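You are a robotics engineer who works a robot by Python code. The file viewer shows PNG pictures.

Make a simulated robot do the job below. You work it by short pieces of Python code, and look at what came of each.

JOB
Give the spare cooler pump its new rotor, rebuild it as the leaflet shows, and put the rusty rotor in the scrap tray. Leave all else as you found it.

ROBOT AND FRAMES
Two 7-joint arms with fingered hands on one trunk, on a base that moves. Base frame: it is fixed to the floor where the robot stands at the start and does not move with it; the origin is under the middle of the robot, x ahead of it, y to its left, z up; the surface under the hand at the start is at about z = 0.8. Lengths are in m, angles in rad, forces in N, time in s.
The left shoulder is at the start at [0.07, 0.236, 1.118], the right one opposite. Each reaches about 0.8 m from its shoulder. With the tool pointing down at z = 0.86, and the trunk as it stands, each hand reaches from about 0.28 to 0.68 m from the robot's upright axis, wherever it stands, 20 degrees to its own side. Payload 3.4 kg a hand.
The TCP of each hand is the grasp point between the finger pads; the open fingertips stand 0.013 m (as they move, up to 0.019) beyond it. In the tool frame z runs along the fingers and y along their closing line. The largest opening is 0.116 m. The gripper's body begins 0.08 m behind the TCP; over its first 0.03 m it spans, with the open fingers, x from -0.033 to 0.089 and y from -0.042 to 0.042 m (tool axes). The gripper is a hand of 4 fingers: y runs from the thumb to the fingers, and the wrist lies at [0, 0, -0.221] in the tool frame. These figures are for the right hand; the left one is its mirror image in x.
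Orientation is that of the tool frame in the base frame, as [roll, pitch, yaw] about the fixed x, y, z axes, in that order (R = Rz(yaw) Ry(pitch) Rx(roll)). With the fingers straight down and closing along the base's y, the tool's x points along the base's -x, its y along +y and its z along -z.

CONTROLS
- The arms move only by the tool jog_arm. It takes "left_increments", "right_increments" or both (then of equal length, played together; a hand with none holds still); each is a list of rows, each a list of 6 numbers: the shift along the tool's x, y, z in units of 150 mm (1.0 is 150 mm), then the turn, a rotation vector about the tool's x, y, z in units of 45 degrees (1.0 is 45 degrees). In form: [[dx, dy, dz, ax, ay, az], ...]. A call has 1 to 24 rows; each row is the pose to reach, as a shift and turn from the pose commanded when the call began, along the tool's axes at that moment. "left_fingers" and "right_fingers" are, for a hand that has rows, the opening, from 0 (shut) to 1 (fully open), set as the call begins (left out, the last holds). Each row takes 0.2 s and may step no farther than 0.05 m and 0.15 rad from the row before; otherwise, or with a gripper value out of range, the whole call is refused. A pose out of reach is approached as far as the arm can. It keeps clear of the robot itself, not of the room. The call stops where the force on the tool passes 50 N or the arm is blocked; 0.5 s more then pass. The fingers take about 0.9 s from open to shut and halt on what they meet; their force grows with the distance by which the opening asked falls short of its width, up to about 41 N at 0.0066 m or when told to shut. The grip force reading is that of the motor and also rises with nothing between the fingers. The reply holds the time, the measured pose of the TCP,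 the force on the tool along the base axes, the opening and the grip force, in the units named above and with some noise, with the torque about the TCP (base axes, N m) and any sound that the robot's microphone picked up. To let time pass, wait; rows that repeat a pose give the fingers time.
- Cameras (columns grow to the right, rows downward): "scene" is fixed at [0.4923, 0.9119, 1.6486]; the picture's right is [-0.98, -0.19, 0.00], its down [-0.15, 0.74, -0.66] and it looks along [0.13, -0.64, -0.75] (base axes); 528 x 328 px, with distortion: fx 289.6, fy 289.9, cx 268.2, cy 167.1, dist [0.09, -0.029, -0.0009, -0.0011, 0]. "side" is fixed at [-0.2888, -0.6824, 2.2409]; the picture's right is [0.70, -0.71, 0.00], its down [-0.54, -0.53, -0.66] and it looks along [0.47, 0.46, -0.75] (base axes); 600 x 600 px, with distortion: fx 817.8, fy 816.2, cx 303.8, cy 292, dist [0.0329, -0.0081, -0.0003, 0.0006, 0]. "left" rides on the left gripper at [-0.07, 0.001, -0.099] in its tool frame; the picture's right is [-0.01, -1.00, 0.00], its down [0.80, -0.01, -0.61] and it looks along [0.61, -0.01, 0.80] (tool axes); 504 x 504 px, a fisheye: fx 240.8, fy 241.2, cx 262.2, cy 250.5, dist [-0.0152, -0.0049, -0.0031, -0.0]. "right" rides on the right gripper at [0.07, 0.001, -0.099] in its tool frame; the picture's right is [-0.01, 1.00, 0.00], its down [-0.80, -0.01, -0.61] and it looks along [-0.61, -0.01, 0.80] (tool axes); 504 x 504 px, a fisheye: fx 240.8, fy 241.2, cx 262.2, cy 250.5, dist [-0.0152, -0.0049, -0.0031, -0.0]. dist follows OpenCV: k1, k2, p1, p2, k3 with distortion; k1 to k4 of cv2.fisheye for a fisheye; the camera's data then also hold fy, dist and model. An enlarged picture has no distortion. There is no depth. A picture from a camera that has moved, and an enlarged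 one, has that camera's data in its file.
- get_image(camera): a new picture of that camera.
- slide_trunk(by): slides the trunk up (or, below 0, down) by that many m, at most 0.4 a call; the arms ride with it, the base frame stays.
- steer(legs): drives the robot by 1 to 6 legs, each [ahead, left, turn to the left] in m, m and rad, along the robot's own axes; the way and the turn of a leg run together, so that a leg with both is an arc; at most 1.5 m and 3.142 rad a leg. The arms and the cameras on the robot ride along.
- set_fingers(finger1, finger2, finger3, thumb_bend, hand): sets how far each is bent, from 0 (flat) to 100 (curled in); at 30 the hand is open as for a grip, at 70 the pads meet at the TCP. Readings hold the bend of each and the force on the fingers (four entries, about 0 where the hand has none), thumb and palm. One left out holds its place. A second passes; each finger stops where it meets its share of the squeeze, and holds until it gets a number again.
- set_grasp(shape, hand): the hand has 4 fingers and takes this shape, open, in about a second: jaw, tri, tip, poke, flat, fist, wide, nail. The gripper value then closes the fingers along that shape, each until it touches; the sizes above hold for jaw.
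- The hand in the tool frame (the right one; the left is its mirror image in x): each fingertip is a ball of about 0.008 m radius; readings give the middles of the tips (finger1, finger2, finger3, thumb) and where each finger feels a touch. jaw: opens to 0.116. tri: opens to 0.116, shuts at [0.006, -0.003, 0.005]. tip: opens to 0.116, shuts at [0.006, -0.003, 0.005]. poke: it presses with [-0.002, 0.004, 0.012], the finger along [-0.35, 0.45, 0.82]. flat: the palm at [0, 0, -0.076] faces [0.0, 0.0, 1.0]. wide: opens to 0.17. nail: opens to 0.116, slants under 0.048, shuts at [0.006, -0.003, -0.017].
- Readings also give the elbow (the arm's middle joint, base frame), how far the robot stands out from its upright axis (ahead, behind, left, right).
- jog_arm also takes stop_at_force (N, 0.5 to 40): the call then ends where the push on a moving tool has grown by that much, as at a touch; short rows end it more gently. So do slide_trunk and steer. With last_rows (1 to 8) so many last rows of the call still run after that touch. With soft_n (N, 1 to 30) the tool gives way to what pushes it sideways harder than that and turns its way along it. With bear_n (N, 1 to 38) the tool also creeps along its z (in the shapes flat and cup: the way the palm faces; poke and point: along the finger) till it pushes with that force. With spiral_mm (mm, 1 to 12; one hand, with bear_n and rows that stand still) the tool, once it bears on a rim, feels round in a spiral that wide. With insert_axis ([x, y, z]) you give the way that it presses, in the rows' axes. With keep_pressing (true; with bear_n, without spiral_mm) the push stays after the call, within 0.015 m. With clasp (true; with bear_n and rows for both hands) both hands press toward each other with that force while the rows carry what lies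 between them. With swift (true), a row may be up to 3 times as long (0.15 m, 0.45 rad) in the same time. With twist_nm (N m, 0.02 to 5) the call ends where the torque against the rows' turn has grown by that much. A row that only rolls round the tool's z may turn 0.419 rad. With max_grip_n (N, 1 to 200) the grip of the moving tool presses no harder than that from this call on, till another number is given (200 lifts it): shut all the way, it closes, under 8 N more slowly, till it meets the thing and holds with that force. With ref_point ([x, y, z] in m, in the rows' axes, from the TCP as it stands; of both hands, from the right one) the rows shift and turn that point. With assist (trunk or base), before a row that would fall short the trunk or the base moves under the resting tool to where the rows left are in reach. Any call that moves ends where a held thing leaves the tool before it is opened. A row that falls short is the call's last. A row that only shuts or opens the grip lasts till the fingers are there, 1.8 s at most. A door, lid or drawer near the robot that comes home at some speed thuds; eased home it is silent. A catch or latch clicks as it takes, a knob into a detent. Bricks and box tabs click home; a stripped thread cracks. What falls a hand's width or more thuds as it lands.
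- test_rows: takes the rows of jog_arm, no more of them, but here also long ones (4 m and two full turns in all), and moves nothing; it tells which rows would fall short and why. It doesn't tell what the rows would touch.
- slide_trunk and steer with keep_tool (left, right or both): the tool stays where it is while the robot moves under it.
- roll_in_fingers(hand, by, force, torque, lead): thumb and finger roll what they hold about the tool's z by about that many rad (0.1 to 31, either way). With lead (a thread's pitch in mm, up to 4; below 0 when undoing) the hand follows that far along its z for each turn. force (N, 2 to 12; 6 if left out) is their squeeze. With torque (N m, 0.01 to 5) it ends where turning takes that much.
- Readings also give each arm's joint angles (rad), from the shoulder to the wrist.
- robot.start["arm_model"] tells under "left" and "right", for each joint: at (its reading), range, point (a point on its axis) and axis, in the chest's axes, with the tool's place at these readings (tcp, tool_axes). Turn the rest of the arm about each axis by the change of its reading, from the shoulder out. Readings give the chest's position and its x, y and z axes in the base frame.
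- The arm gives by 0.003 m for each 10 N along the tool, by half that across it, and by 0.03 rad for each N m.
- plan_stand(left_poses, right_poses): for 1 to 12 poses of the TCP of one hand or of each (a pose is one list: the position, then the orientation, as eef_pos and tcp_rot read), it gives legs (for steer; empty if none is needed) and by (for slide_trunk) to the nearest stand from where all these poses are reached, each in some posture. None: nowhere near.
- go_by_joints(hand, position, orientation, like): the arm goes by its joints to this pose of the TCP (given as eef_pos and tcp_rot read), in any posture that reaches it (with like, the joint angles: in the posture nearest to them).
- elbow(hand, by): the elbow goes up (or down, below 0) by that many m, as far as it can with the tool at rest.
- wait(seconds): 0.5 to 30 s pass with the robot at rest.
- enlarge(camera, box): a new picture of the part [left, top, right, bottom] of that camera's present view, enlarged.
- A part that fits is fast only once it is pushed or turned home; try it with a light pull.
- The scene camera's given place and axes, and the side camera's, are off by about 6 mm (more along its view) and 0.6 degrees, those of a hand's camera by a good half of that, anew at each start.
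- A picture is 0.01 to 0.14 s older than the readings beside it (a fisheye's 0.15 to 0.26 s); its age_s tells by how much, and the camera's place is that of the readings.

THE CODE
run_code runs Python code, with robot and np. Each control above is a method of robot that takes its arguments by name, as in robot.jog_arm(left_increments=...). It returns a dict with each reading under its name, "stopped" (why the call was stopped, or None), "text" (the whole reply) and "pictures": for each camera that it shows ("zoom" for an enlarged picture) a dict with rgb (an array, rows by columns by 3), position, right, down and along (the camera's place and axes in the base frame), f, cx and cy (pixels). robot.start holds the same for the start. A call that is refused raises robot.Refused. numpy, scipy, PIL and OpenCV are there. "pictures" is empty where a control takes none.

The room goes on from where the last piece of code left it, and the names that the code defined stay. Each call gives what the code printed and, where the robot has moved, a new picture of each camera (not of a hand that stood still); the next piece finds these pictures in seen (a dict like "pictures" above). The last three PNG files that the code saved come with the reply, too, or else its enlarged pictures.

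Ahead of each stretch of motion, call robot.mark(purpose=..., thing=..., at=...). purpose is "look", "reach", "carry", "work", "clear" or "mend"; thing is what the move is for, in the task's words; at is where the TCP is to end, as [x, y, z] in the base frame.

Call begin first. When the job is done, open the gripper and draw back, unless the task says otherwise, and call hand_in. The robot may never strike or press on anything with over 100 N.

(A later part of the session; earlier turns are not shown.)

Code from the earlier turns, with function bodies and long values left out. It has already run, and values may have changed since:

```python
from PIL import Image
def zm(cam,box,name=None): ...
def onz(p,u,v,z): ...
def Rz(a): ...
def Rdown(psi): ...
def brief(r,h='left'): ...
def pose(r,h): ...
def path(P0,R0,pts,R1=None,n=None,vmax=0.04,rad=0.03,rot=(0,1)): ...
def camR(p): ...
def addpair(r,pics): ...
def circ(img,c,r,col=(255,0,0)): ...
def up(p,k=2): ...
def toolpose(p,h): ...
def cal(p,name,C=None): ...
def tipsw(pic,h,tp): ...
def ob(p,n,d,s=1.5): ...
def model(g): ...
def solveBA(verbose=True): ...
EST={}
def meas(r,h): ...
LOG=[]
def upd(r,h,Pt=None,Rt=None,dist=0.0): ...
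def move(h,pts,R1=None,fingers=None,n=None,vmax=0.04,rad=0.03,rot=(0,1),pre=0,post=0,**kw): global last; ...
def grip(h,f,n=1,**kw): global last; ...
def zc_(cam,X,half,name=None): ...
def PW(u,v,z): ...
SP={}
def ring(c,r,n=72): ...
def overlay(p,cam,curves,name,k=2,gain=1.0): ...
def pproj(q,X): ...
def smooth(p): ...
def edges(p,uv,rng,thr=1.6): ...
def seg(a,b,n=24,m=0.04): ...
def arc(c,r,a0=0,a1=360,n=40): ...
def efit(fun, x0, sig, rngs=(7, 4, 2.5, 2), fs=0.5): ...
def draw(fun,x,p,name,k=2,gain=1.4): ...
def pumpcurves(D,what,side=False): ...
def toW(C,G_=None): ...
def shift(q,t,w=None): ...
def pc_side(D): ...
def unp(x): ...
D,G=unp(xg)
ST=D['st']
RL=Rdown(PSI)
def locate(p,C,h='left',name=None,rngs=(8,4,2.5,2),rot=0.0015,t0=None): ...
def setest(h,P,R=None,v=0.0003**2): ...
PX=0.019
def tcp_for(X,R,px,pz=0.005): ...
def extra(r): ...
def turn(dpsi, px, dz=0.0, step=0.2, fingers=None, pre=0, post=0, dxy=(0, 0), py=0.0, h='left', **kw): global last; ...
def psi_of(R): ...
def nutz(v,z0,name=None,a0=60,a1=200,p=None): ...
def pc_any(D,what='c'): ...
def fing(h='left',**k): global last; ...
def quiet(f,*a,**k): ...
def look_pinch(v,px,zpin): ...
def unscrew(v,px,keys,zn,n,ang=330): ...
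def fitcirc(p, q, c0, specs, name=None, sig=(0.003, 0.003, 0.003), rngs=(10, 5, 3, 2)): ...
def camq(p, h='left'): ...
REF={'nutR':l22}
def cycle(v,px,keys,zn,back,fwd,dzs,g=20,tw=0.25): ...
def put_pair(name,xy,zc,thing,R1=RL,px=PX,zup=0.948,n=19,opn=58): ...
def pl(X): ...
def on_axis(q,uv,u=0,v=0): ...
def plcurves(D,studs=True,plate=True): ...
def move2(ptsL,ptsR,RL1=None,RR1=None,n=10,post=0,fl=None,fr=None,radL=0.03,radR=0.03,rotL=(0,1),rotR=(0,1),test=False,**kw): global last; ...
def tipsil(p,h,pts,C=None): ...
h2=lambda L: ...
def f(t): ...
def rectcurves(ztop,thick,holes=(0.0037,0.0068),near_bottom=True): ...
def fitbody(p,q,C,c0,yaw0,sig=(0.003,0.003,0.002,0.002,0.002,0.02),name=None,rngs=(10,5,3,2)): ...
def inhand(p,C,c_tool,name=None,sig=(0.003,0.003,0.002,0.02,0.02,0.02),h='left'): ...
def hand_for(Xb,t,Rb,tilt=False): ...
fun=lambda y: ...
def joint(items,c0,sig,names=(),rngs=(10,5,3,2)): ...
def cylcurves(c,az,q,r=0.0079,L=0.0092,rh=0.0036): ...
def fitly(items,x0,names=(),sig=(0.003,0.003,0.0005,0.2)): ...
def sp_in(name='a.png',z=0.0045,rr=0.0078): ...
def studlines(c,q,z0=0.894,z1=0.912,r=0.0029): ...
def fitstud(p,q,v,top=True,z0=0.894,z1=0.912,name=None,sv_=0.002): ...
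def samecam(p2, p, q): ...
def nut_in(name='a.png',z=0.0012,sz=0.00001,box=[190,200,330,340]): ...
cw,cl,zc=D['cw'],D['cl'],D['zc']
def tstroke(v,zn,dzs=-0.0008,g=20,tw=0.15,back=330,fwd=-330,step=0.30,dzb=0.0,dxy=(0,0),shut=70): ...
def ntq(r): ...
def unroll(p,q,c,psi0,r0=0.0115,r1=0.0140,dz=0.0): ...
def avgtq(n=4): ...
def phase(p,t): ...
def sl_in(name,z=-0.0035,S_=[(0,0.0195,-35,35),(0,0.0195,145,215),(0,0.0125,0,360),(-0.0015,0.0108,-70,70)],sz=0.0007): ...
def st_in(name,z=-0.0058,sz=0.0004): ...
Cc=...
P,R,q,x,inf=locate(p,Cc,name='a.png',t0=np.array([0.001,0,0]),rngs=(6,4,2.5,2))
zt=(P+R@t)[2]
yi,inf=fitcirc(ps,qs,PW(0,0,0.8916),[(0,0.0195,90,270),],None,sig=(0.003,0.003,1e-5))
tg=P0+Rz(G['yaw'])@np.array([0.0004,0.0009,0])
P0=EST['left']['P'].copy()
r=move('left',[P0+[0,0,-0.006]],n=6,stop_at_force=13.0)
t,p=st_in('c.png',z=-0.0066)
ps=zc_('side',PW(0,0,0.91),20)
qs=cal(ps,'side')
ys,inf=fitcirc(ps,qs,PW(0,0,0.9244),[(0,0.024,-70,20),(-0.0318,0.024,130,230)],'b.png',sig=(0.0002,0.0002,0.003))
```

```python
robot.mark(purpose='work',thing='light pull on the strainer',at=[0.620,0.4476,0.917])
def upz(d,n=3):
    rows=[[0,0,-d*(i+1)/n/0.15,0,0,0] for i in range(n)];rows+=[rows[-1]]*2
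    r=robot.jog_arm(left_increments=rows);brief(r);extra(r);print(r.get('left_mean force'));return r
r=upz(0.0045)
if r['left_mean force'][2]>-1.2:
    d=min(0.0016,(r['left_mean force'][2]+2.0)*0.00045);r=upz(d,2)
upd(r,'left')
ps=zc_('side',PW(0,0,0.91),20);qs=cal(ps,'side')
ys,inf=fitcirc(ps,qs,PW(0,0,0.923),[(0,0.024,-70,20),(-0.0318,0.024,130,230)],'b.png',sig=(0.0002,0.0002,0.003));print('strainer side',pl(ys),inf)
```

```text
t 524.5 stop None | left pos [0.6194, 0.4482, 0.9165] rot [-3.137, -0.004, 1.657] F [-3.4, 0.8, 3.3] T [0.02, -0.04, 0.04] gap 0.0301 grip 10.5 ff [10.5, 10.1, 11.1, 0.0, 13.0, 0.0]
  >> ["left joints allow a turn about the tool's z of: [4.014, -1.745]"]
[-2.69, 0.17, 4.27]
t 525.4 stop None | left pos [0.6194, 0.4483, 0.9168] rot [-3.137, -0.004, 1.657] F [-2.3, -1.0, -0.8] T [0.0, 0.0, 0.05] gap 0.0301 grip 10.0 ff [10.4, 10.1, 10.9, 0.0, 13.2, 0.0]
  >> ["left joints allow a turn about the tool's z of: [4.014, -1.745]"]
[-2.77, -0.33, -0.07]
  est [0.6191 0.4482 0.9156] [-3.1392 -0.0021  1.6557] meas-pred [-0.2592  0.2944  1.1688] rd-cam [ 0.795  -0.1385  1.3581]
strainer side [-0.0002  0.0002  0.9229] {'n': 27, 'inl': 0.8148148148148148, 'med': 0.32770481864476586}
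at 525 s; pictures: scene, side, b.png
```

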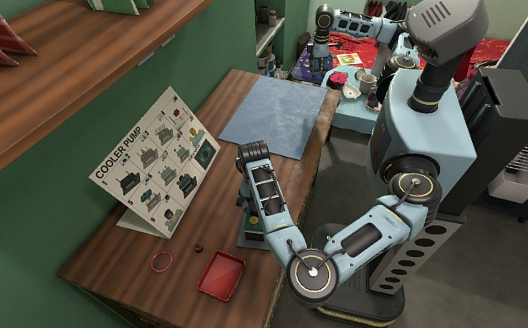

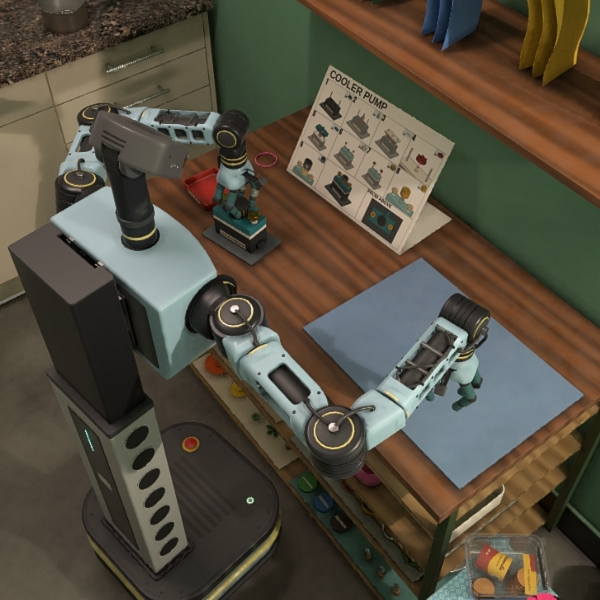

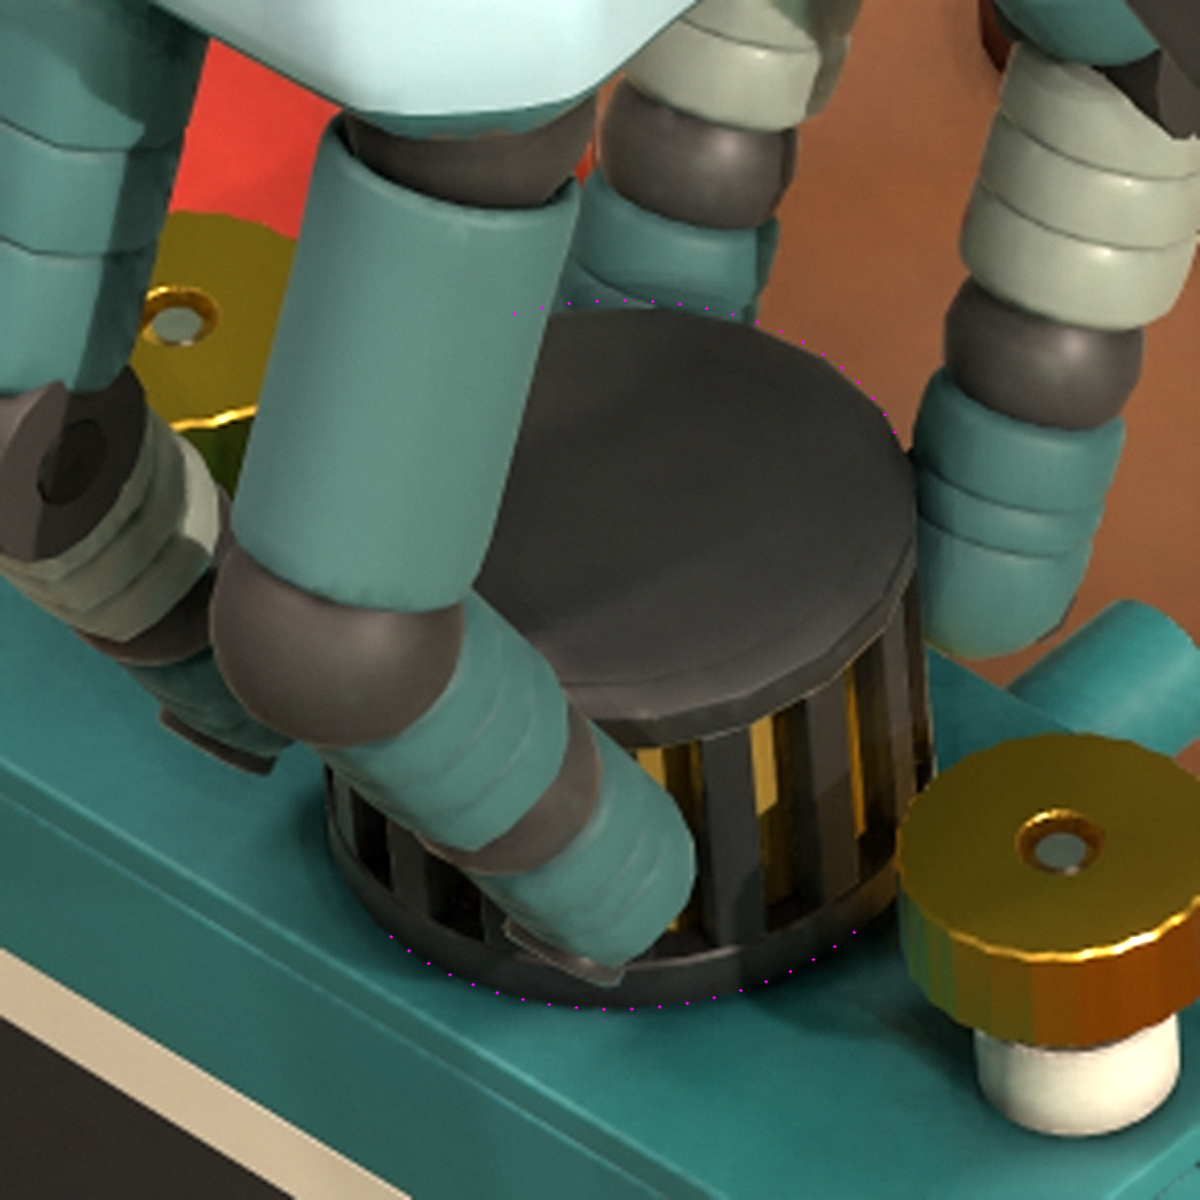

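```python
r=upz(0.0008,1)
ps=zc_('side',PW(0,0,0.91),20);qs=cal(ps,'side')
ys,inf=fitcirc(ps,qs,PW(0,0,0.923),[(0,0.024,-70,20),(-0.0318,0.024,130,230)],None,sig=(0.0002,0.0002,0.003));print('strainer side',pl(ys),inf)
p=zc_('side',[0.73,0.60,0.82],45,'a.png')
p=zc_('scene',[0.73,0.60,0.82],40,'b.png')
print([ (r['time'],r['left_eef_pos'],r['left_finger forces'][:4],r['left_bend'],r['left_fingertips'][1:3]) for h,r in LOG if h=='left' and r['left_eef_pos'][1]>0.52])
```

```text
t 526.1 stop None | left pos [0.6194, 0.4483, 0.9169] rot [-3.137, -0.004, 1.657] F [-3.1, -1.3, -1.0] T [-0.02, -0.03, 0.05] gap 0.0301 grip 9.9 ff [10.4, 9.9, 10.8, 0.0, 13.0, 0.0]
  >> ["left joints allow a turn about the tool's z of: [4.014, -1.745]"]
[-2.83, -0.52, -1.15]
strainer side [ 0.    -0.     0.922] {'n': 28, 'inl': 0.8214285714285714, 'med': 0.32467069979135005}
[(246.6, [0.7803, 0.545, 0.8521], [0.1, 6.2, 6.3, 0.1], [58.0, 69.0, 69.0, 58.0], [[0.019, 0.0104, 0.0044], [0.0188, -0.0107, 0.0038]]), (248.1, [0.7796, 0.5448, 0.8501], [0.0, 6.5, 6.3, 0.1], [58.0, 69.0, 69.0, 58.0], [[0.019, 0.0104, 0.0044], [0.0188, -0.0107, 0.0038]]), (249.2, [0.7795, 0.5448, 0.8497], [0.1, 0.1, 0.0, 0.0], [58.0, 60.0, 60.0, 58.0], [[0.019, 0.0233, 0.004], [0.0191, -0.0219, 0.0049]]), (251.4, [0.7607, 0.6015, 0.9502], [0.0, 0.0, 0.1, 0.0], [58.0, 60.0, 60.0, 58.0], [[0.0189, 0.0235, 0.005], [0.0191, -0.0219, 0.0049]])]
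at 526 s; pictures: scene, side, a.png, b.png
```

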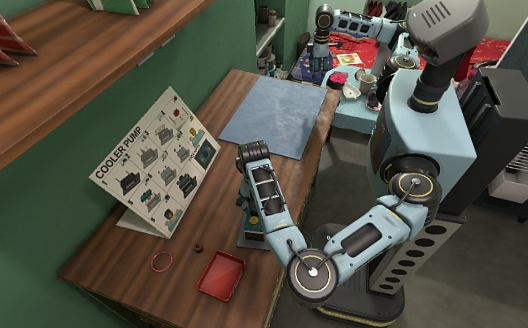

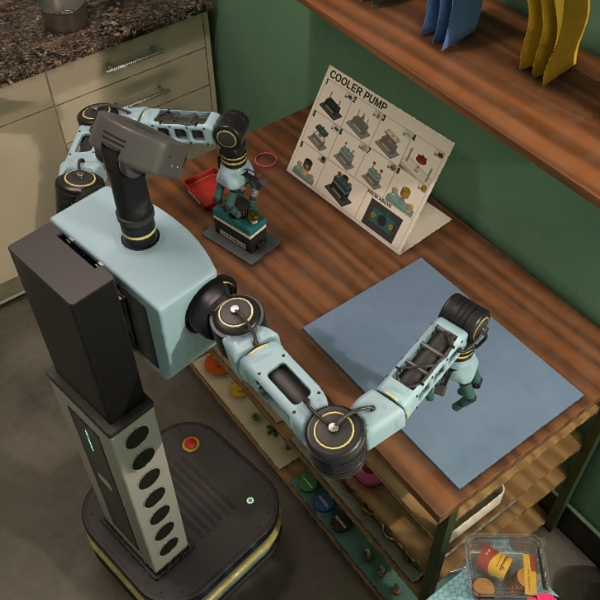

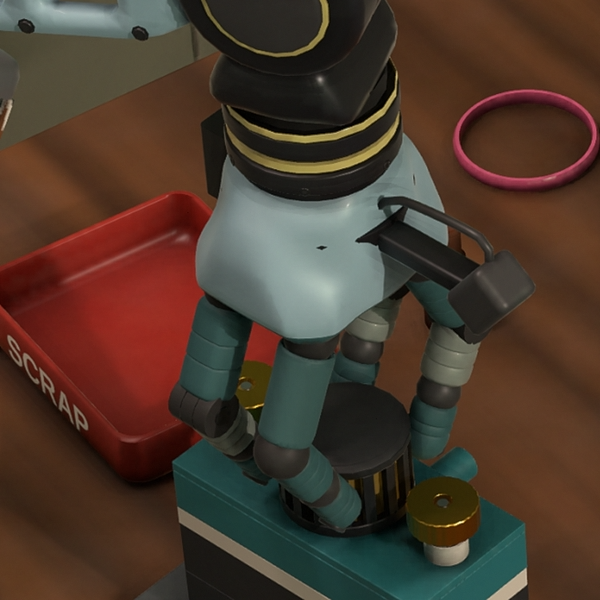

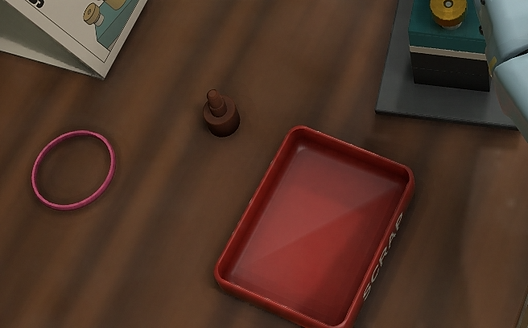

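```python
setest('left',[0.6199,0.4483,0.9176])
P0=EST['left']['P'].copy()
robot.mark(purpose='clear',thing='strainer',at=[P0[0],P0[1],0.955])
r=move('left',[(P0[0],P0[1],0.945),(P0[0]+0.014,P0[1]+0.008,0.958)],RL,fingers=0.58,pre=2,n=4,rad=0.012)
tg=tcp_for((SP['rusty'][0],SP['rusty'][1],0),RL,PX);tg[2]=0.8497
robot.mark(purpose='reach',thing='rusty rotor',at=tg.tolist())
r=move('left',[(0.745,0.525,0.95),(tg[0],tg[1],0.895),tg],RL,fingers=0.30,n=11,rad=0.035,post=3,max_grip_n=28)
p=zm('left',[190,190,330,330],'a.png');q=cal(p,'left');Pt,Rt=toolpose(p,'left')
Image.fromarray(np.hstack([p['rgb'],REF['rusty']['rgb']])).save('a.png')
ps=zc_('side',PW(0,0,0.9),32,'b.png')
ps2=zc_('side',[0.778,0.564,0.835],20,'c.png')
```

```text
t 528.7 stop None | left pos [0.6339, 0.4555, 0.9575] rot [3.14, 0.002, 1.65] F [0.5, 0.7, -0.5] T [0.01, -0.01, 0.0] gap 0.0684 grip 0.1 ff [0.0, 0.0, 0.0, 0.0, 0.0, 0.0]
  est [0.6338 0.4562 0.9578] [3.1411 0.0005 1.6529] meas-pred [-0.1308 -0.3595 -0.5427] rd-cam [ 0.2617 -0.881   0.0855]
t 531.6 stop None | left pos [0.781, 0.5452, 0.8506] rot [3.138, 0.002, 1.65] F [-0.4, 0.0, -0.3] T [0.01, 0.02, -0.01] gap 0.0344 grip 0.1 ff [0.1, 0.1, 0.0, 0.0, 0.1, 0.0]
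  est [0.7802 0.5453 0.8501] [3.1401 0.0008 1.6521] meas-pred [ 1.0674 -0.0965  0.5568] rd-cam [ 1.1912 -0.0863  0.6865]
at 532 s; pictures: scene, left, side, a.png, b.png, c.png
```

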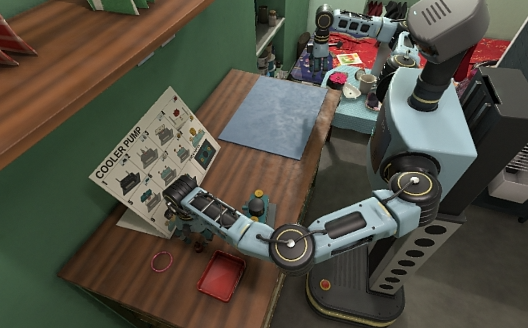

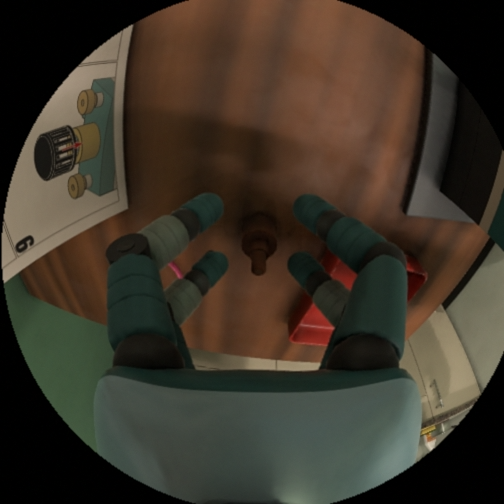

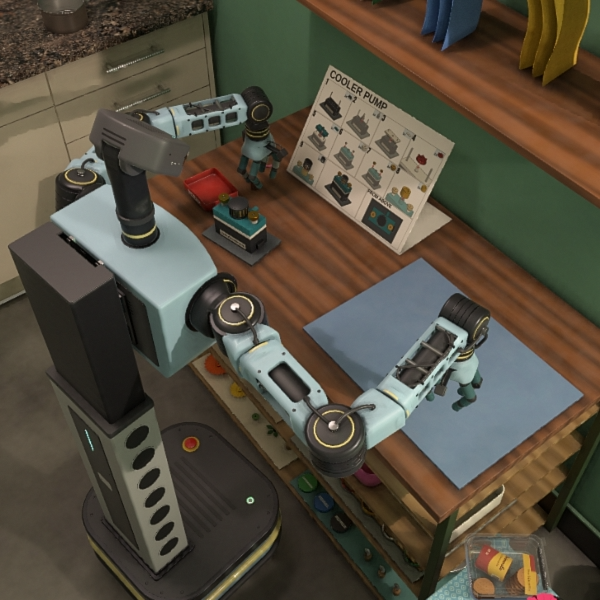

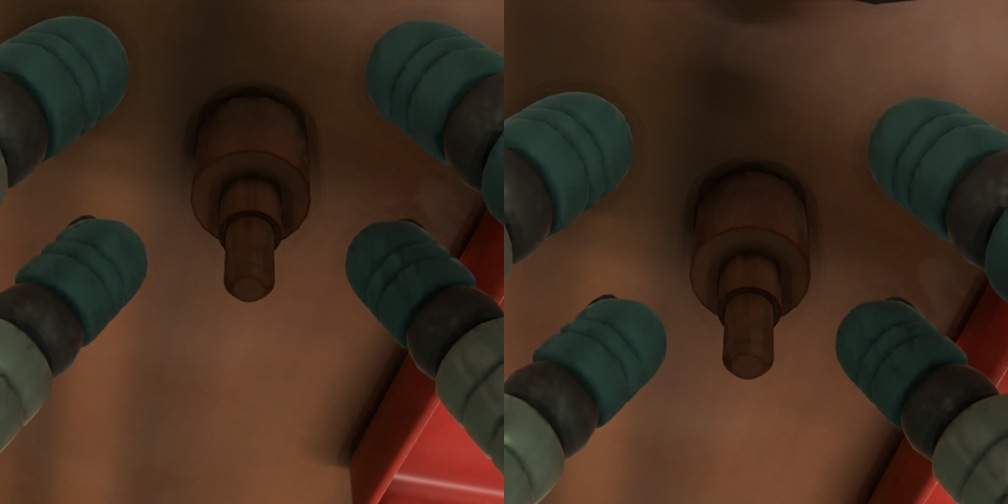

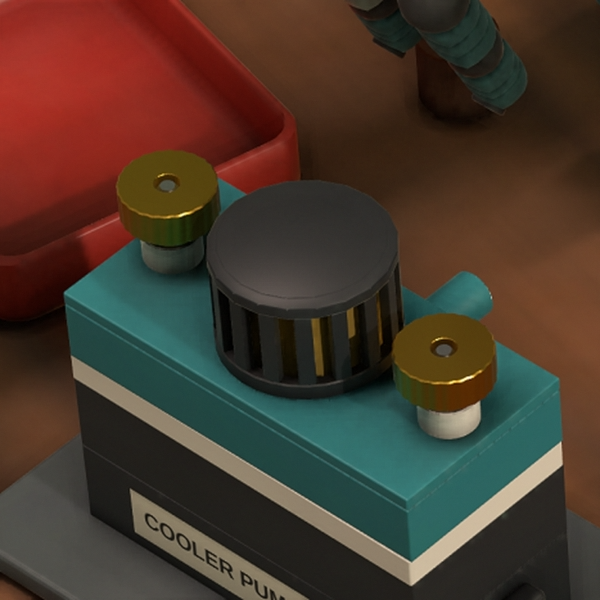

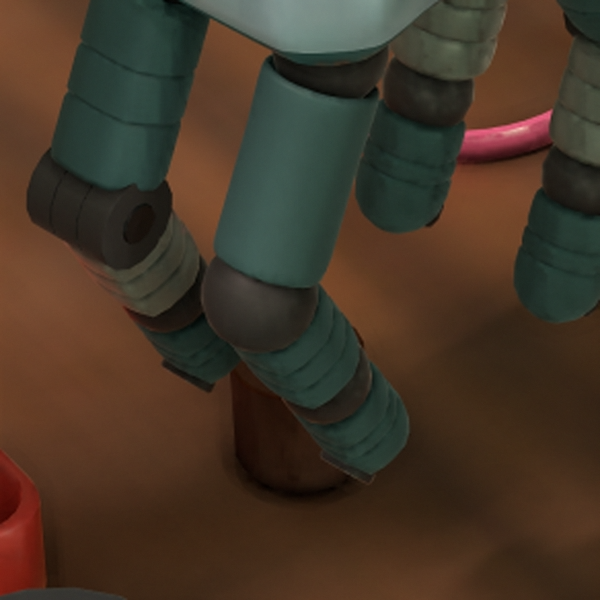

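```python
pc=robot.get_image(camera='scene')['pictures']['scene'];pd=robot.get_image(camera='side')['pictures']['side']
print(onz(cal(pc,'scene'),222,275,0.82),onz(cal(pd,'side'),210,187,0.82))
r=fing(finger2=74,finger3=74)
if min(r['left_finger forces'][1:3])>3:
    tg=tcp_for((0.681,0.631,0),RL,PX);tg[2]=0.8525
    robot.mark(purpose='carry',thing='rusty rotor into the scrap tray',at=tg.tolist())
    P0=EST['left']['P'].copy()
    r=move('left',[(P0[0],P0[1],0.897),(tg[0],tg[1],0.897),tg+[0,0,0.006]],RL,n=14,rad=0.025)
    if not r['stopped']:
        r=move('left',[tg+[0,0,-0.005]],n=5,stop_at_force=2.0)
p=zm('left',[150,150,370,370],'a.png')
ps=zc_('side',[0.681,0.631,0.82],35,'b.png')
```

```text
[0.6804 0.6318 0.82  ] [0.682  0.6341 0.82  ]
  fing t 532.8 bend [58.0, 69.0, 70.0, 58.0] ff [0.0, 6.8, 7.1, 0.1, 0.0, 0.0] F [-0.4, -0.4, 1.6] tips [[-0.0192, 0.0244, 0.0049], [0.0191, 0.0104, 0.0041], [0.0194, -0.0087, 0.0038], [-0.0188, -0.026, 0.0041]] touch [None, [0.0201, 0.0053, 0.0036], [0.0197, -0.0036, 0.0038], None] None
t 534.5 stop stopped in row 7 (left hand): the held thing left the tool; the commanded pose is now the measured one | left pos [0.7699, 0.5518, 0.8928] rot [3.136, -0.001, 1.649] F [0.6, 0.0, 0.7] T [0.02, -0.04, 0.03] gap 0.0356 grip 0.0 ff [0.1, 0.1, 0.0, 0.0, 0.0, 0.1]
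  >> ['stopped in row 7 (left hand): the held thing left the tool; the commanded pose is now the measured one']
  est [0.7697 0.5523 0.8926] [ 3.1396 -0.0002  1.6524] meas-pred [ 87.104  -59.77    34.0953] rd-cam [ 0.4254 -0.9923  0.4094]
at 534 s; pictures: scene, left, side, a.png, b.png
```

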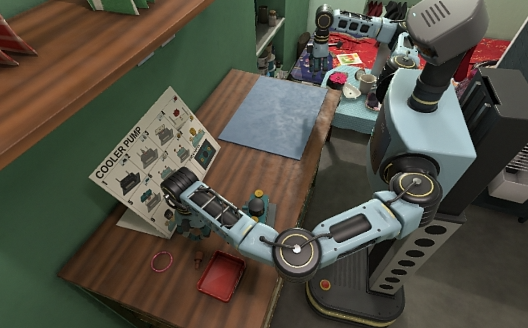

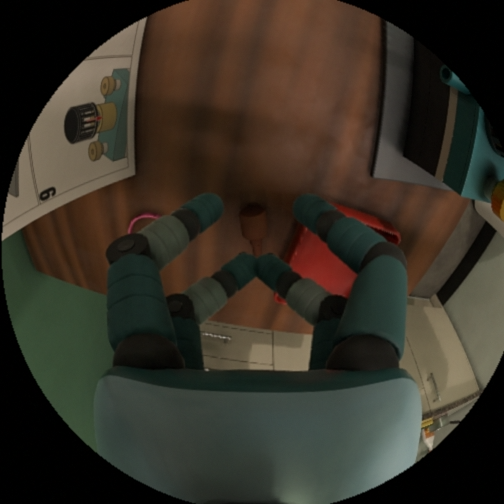

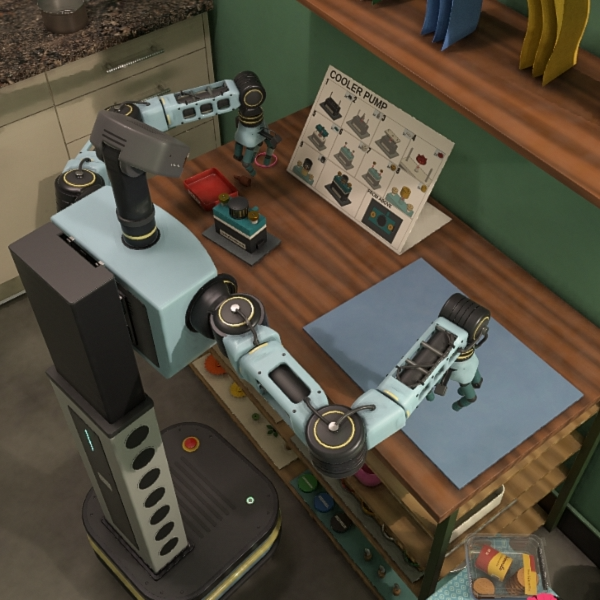

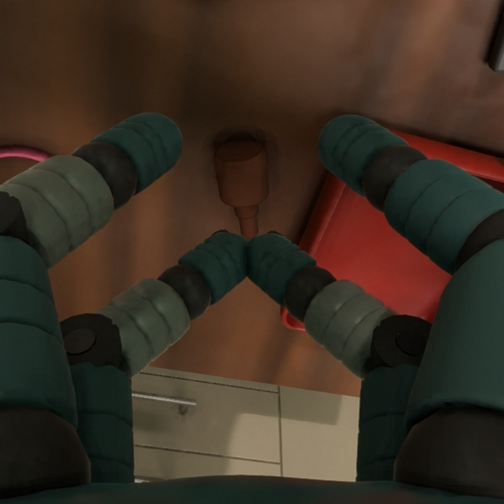

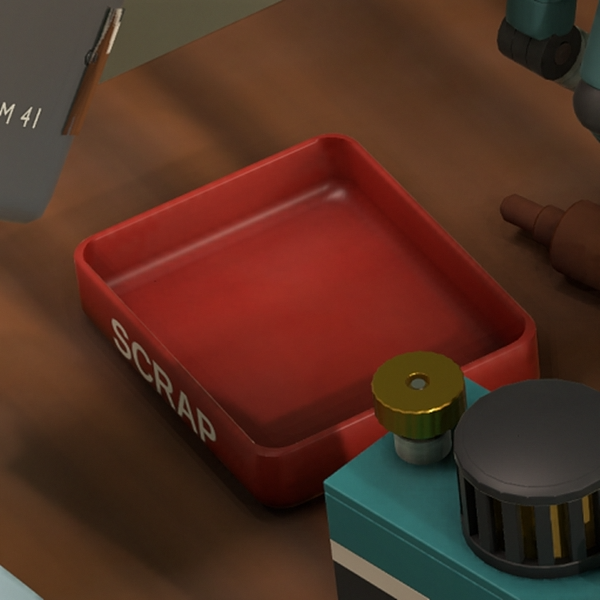

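```python
r=robot.wait(seconds=1.5);brief(r);extra(r);upd(r,'left')
p=zm('left',[190,160,330,300],'a.png')
ps=zc_('side',[0.778,0.575,0.81],20,'b.png')
pc=zc_('scene',[0.778,0.575,0.81],20,'c.png')
```

```text
t 536.0 stop None | left pos [0.7694, 0.5519, 0.8931] rot [3.134, 0.0, 1.649] F [-0.5, -0.3, 0.1] T [-0.01, -0.01, -0.02] gap 0.0356 grip 0.0 ff [0.0, 0.0, 0.0, 0.1, 0.0, 0.0]
  est [0.7695 0.5523 0.8931] [3.1379 0.0001 1.651 ] meas-pred [-0.4217  0.0127  0.9061] rd-cam [ 0.2689 -0.8178 -0.8028]
at 536 s; pictures: scene, side, a.png, b.png, c.png
```

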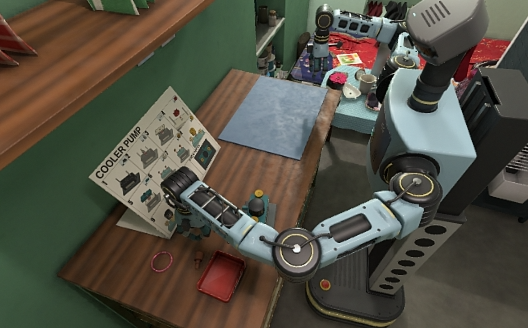

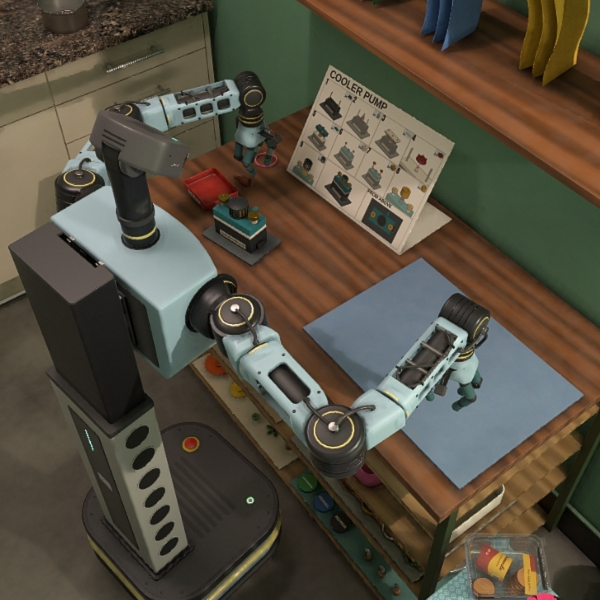

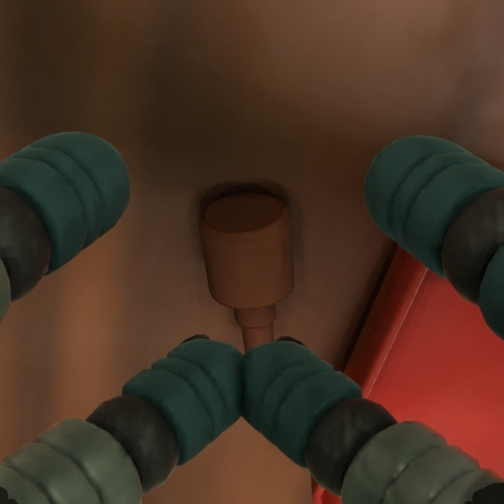

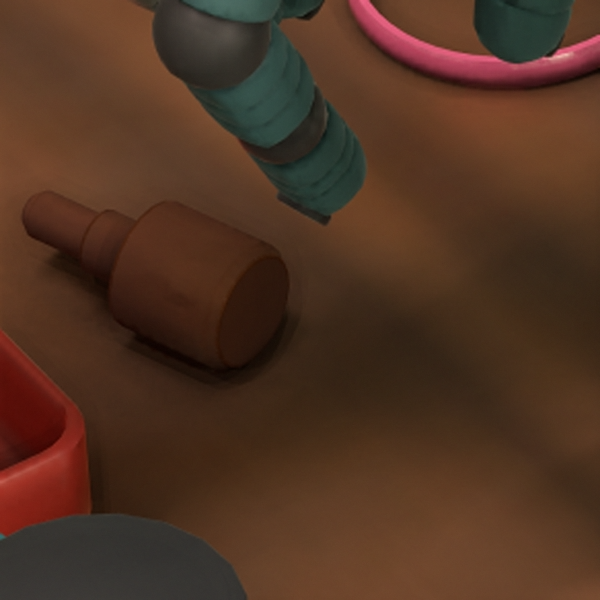

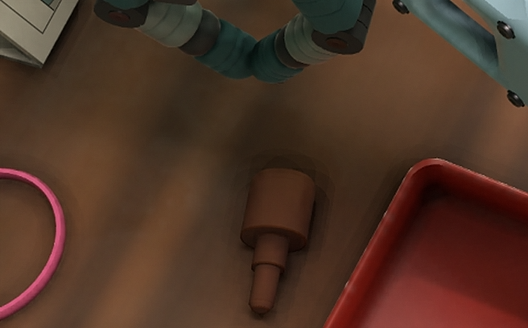

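```python
qs=cal(ps,'side');qc=cal(pc,'scene');q=camq(p)
def bodycurves(c,az,qq,r,L):
    a=np.array([np.cos(az),np.sin(az),0]);b=np.array([-np.sin(az),np.cos(az),0]);z=np.array([0,0,1.])
    v=qq['position']-c;t0=np.arctan2(v@z,v@b);s=np.sign(v@a)
    def circle(cc,t1,t2,n):
        t=np.linspace(t1,t2,n);return cc+r*(np.cos(t)[:,None]*b+np.sin(t)[:,None]*z)
    out=[circle(c+a*L/2,t0-1.3,t0+1.3,20),circle(c-a*L/2,t0-1.3,t0+1.3,20)]
    for t in(t0+np.pi/2,t0-np.pi/2):
        e=r*(np.cos(t)*b+np.sin(t)*z);out.append(np.linspace(c+e-a*L*0.4,c+e+a*L*0.4,16))
    return out
c0=np.array(onz(qs,200,285,0.812)).ravel();print(c0,onz(q,247,248,0.812),onz(qc,279,207,0.812))
tip=np.array(onz(qs,35,212,0.812)).ravel();az0=np.arctan2(*(tip-c0)[:2][::-1]);print(tip,np.degrees(az0),onz(qc,262,305,0.812))
fun=lambda x:[(pp,pproj(qq,cc)) for pp,qq in((ps,qs),(p,q)) for cc in bodycurves(x[:3],x[3],qq,x[4],x[5])]
xb,inf=efit(fun,np.r_[c0,az0,0.012,0.024],[0.003,0.003,0.001,0.1,0.001,0.002],rngs=(12,6,3,2));print(xb,np.degrees(xb[3]),inf)
draw(fun,xb,ps,'b.png');draw(fun,xb,p,'a.png')
print('rim',onz(qc,412,168,0.824),onz(qc,325,325,0.824),onz(qs,80,410,0.824),onz(qs,0,330,0.824))
```

```text
[0.7681 0.5931 0.812 ] [0.767  0.5921 0.812 ] [0.7667 0.5896 0.812 ]
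[0.7609 0.6284 0.812 ] 101.51899884349056 [0.7598 0.6253 0.812 ]
[0.7671 0.5911 0.8132 1.7576 0.0119 0.0235] 100.70021940340587 {'n': 134, 'inl': 0.8283582089552238, 'med': 0.32585109177081084}
rim [0.7206 0.5703 0.824 ] [0.7319 0.6316 0.824 ] [0.7227 0.5731 0.824 ] [0.727  0.5985 0.824 ]
at 536 s; pictures: b.png, a.png
```

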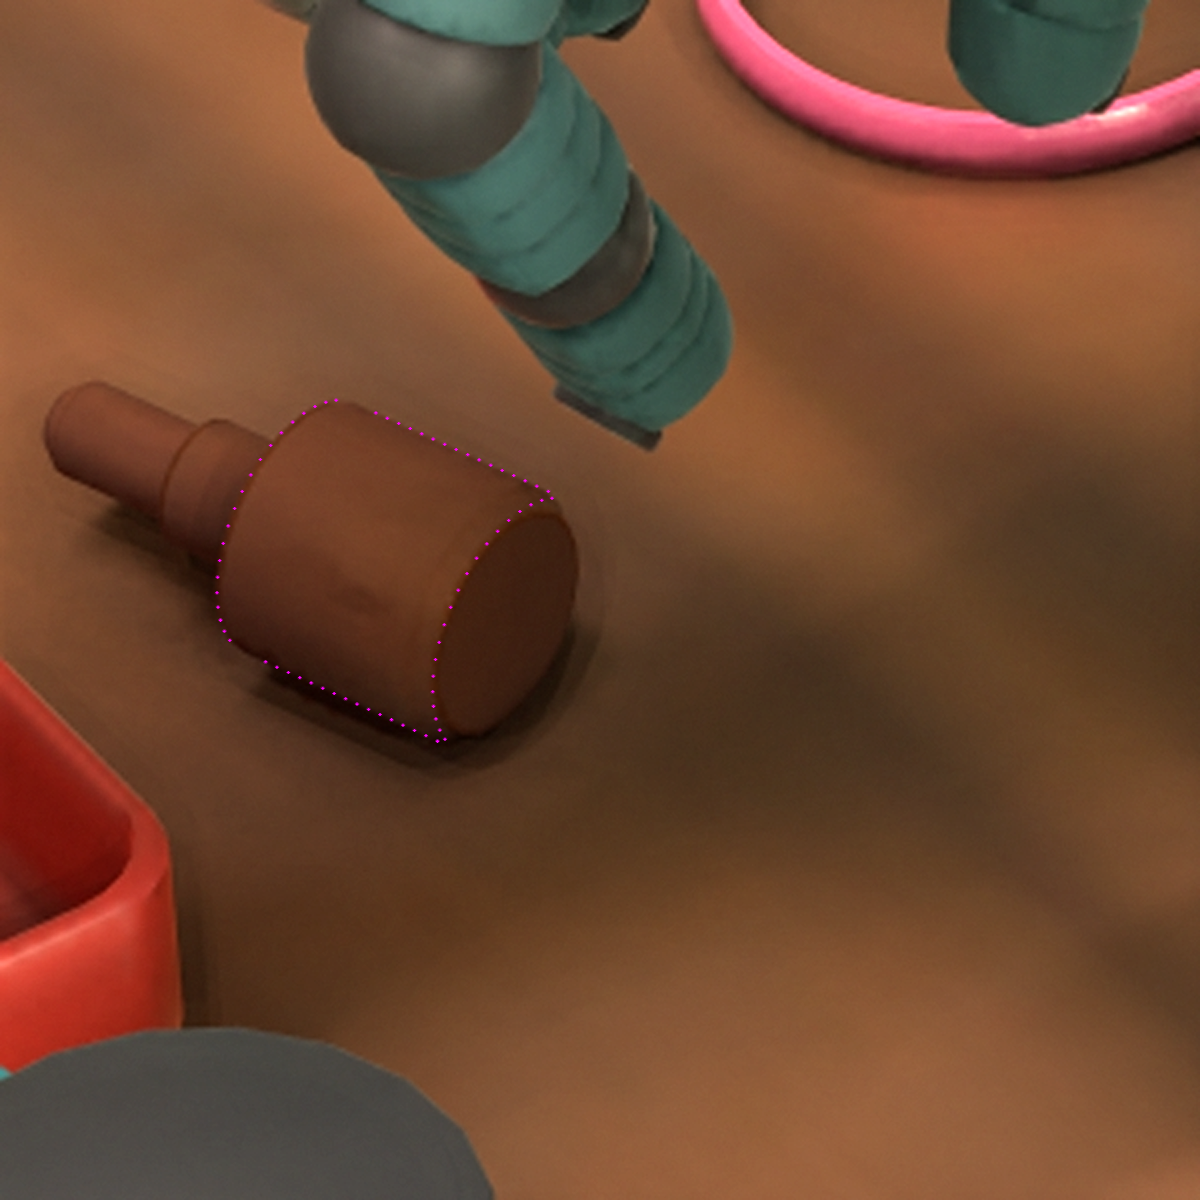

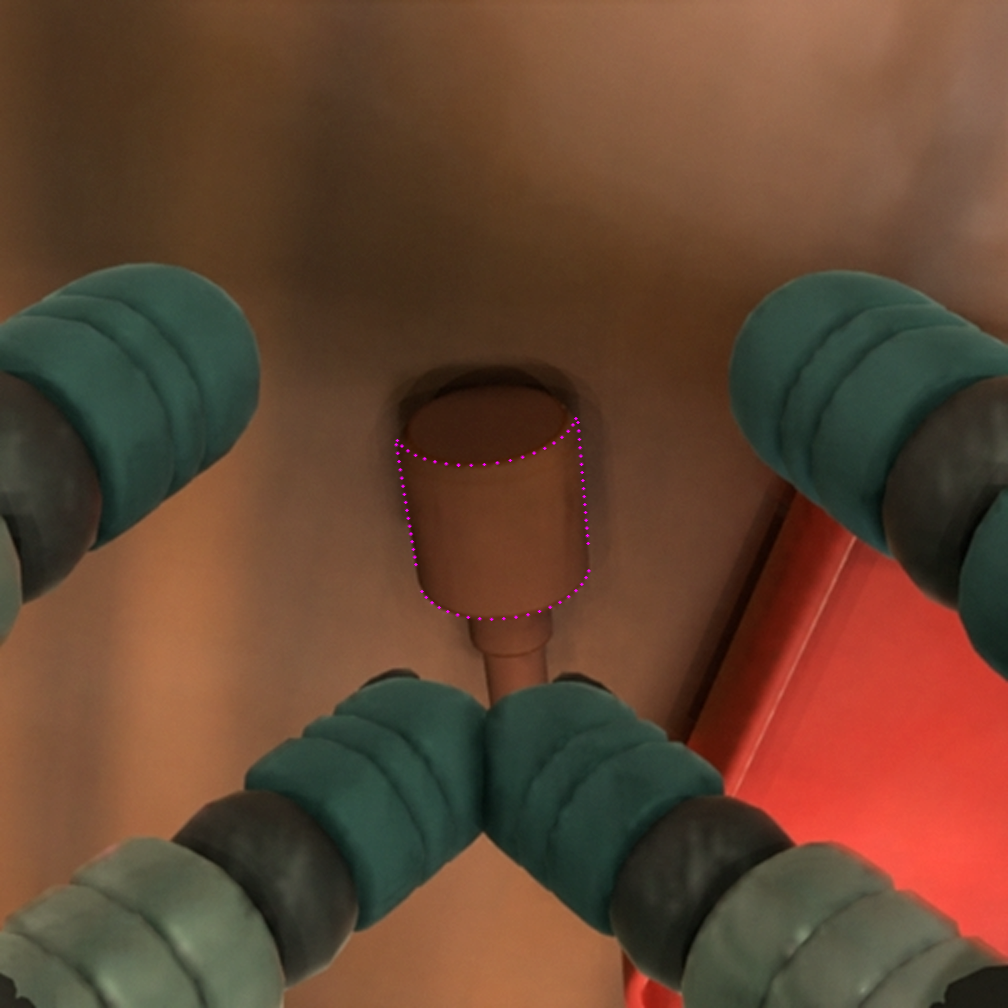

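```python
azr=np.radians(100.8);Rr=Rdown(azr);ar=Rr[:,0]
cb=np.array([0.7675,0.5918,0])+0.002*ar
tg=tcp_for(cb,Rr,PX);tg[2]=0.8172
robot.mark(purpose='mend',thing='rusty rotor, lying on the table',at=tg.tolist())
r=move('left',[(tg[0],tg[1],0.865),(tg[0],tg[1],0.838)],Rr,fingers=0.29,n=6,rad=0.015,post=3,max_grip_n=20)
p=zm('left',[180,170,340,330]);q=camq(p)
fun=lambda x:[(p,pproj(q,cc)) for cc in bodycurves(x[:3],x[3],q,0.0119,0.0235)]
xb,inf=efit(fun,np.r_[0.7675,0.5918,0.8123,azr],[0.003,0.003,0.00001,0.1],rngs=(12,6,3,2));print(xb,np.degrees(xb[3]),inf);draw(fun,xb,p,'a.png')
E=EST['left'];print('in tool',E['R'].T@(xb[:3]-E['P']),r['left_fingertips'])
pc=zc_('scene',[0.76,0.585,0.82],20,'c.png')
```

```text
t 537.8 stop None | left pos [0.771, 0.5749, 0.838] rot [3.134, -0.001, 1.754] F [0.0, -0.7, -0.8] T [0.01, 0.01, -0.02] gap 0.0341 grip 0.0 ff [0.0, 0.0, 0.0, 0.0, 0.0, 0.0]
  est [0.7708 0.5752 0.8379] [ 3.1391 -0.0004  1.7575] meas-pred [ 0.313   0.1417 -0.2474] rd-cam [ 0.003  -0.6856  0.4947]
[0.767  0.5915 0.8123 1.7595] 100.81314682762994 {'n': 65, 'inl': 0.7538461538461538, 'med': 0.4520843450401386}
in tool [ 0.0168 -0.0008  0.0256] [[-0.0192, 0.0242, 0.0048], [0.0189, 0.025, 0.0049], [0.0182, -0.0252, 0.0038], [-0.0188, -0.026, 0.0041]]
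at 538 s; pictures: scene, left, side, a.png, c.png
```

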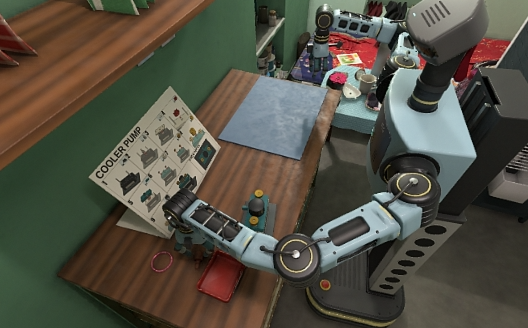

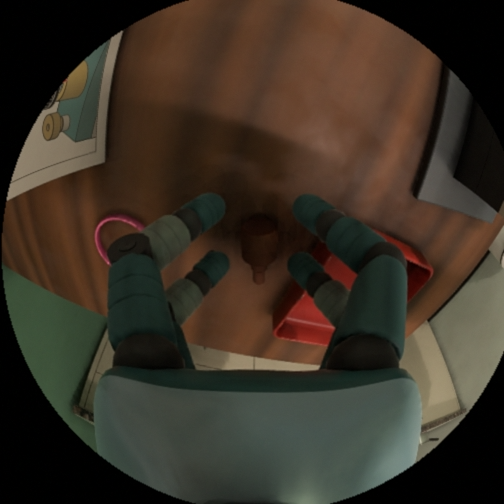

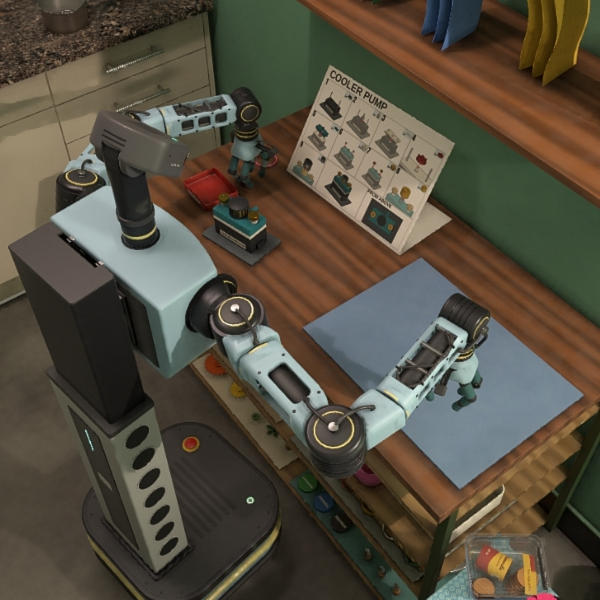

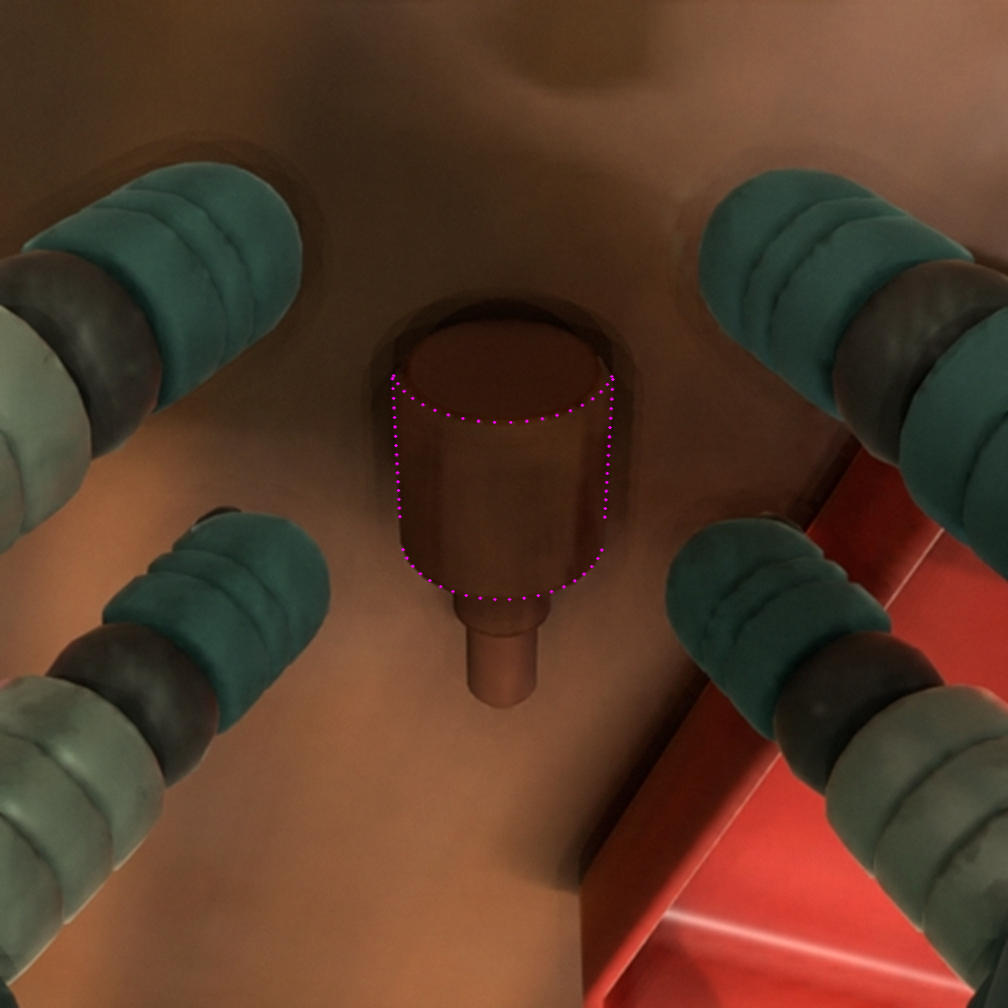

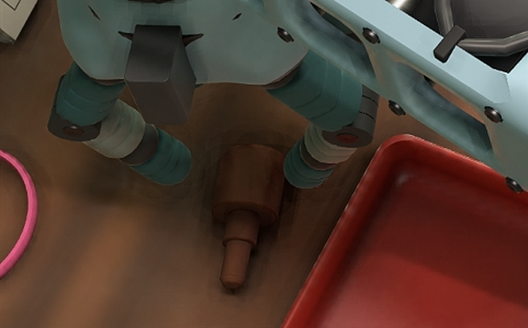

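```python
P0=EST['left']['P'].copy()
tg=P0+Rr@np.array([-0.0003,-0.0003,0]);tg[2]=0.8170
r=move('left',[tg],Rr,n=5,stop_at_force=3.0)
r=fing(finger2=67,finger3=67)
p=zm('left',[180,190,340,350],'a.png')
pc=zc_('scene',[0.76,0.585,0.82],20,'c.png')
```

```text
t 539.3 stop None | left pos [0.7711, 0.5746, 0.8166] rot [3.136, -0.002, 1.761] F [0.9, 0.0, 0.4] T [0.0, 0.02, -0.01] gap 0.0341 grip 0.1 ff [0.0, 0.1, 0.0, 0.0, 0.0, 0.0]
  est [0.7706 0.5748 0.817 ] [ 3.1403 -0.0006  1.76  ] meas-pred [-0.1321  0.0541 -0.0271] rd-cam [ 1.248  -0.5544 -0.7458]
  fing t 540.4 bend [59.0, 63.0, 63.0, 58.0] ff [0.1, 5.4, 5.0, 0.0, 0.0, 0.0] F [2.3, -0.7, 0.5] tips [[-0.0192, 0.0242, 0.0048], [0.0191, 0.018, 0.0058], [0.0195, -0.0183, 0.0059], [-0.0188, -0.026, 0.0041]] touch [None, [0.0189, 0.0116, 0.006], [0.0187, -0.0116, 0.0053], None] None
at 540 s; pictures: scene, left, side, a.png, c.png
```

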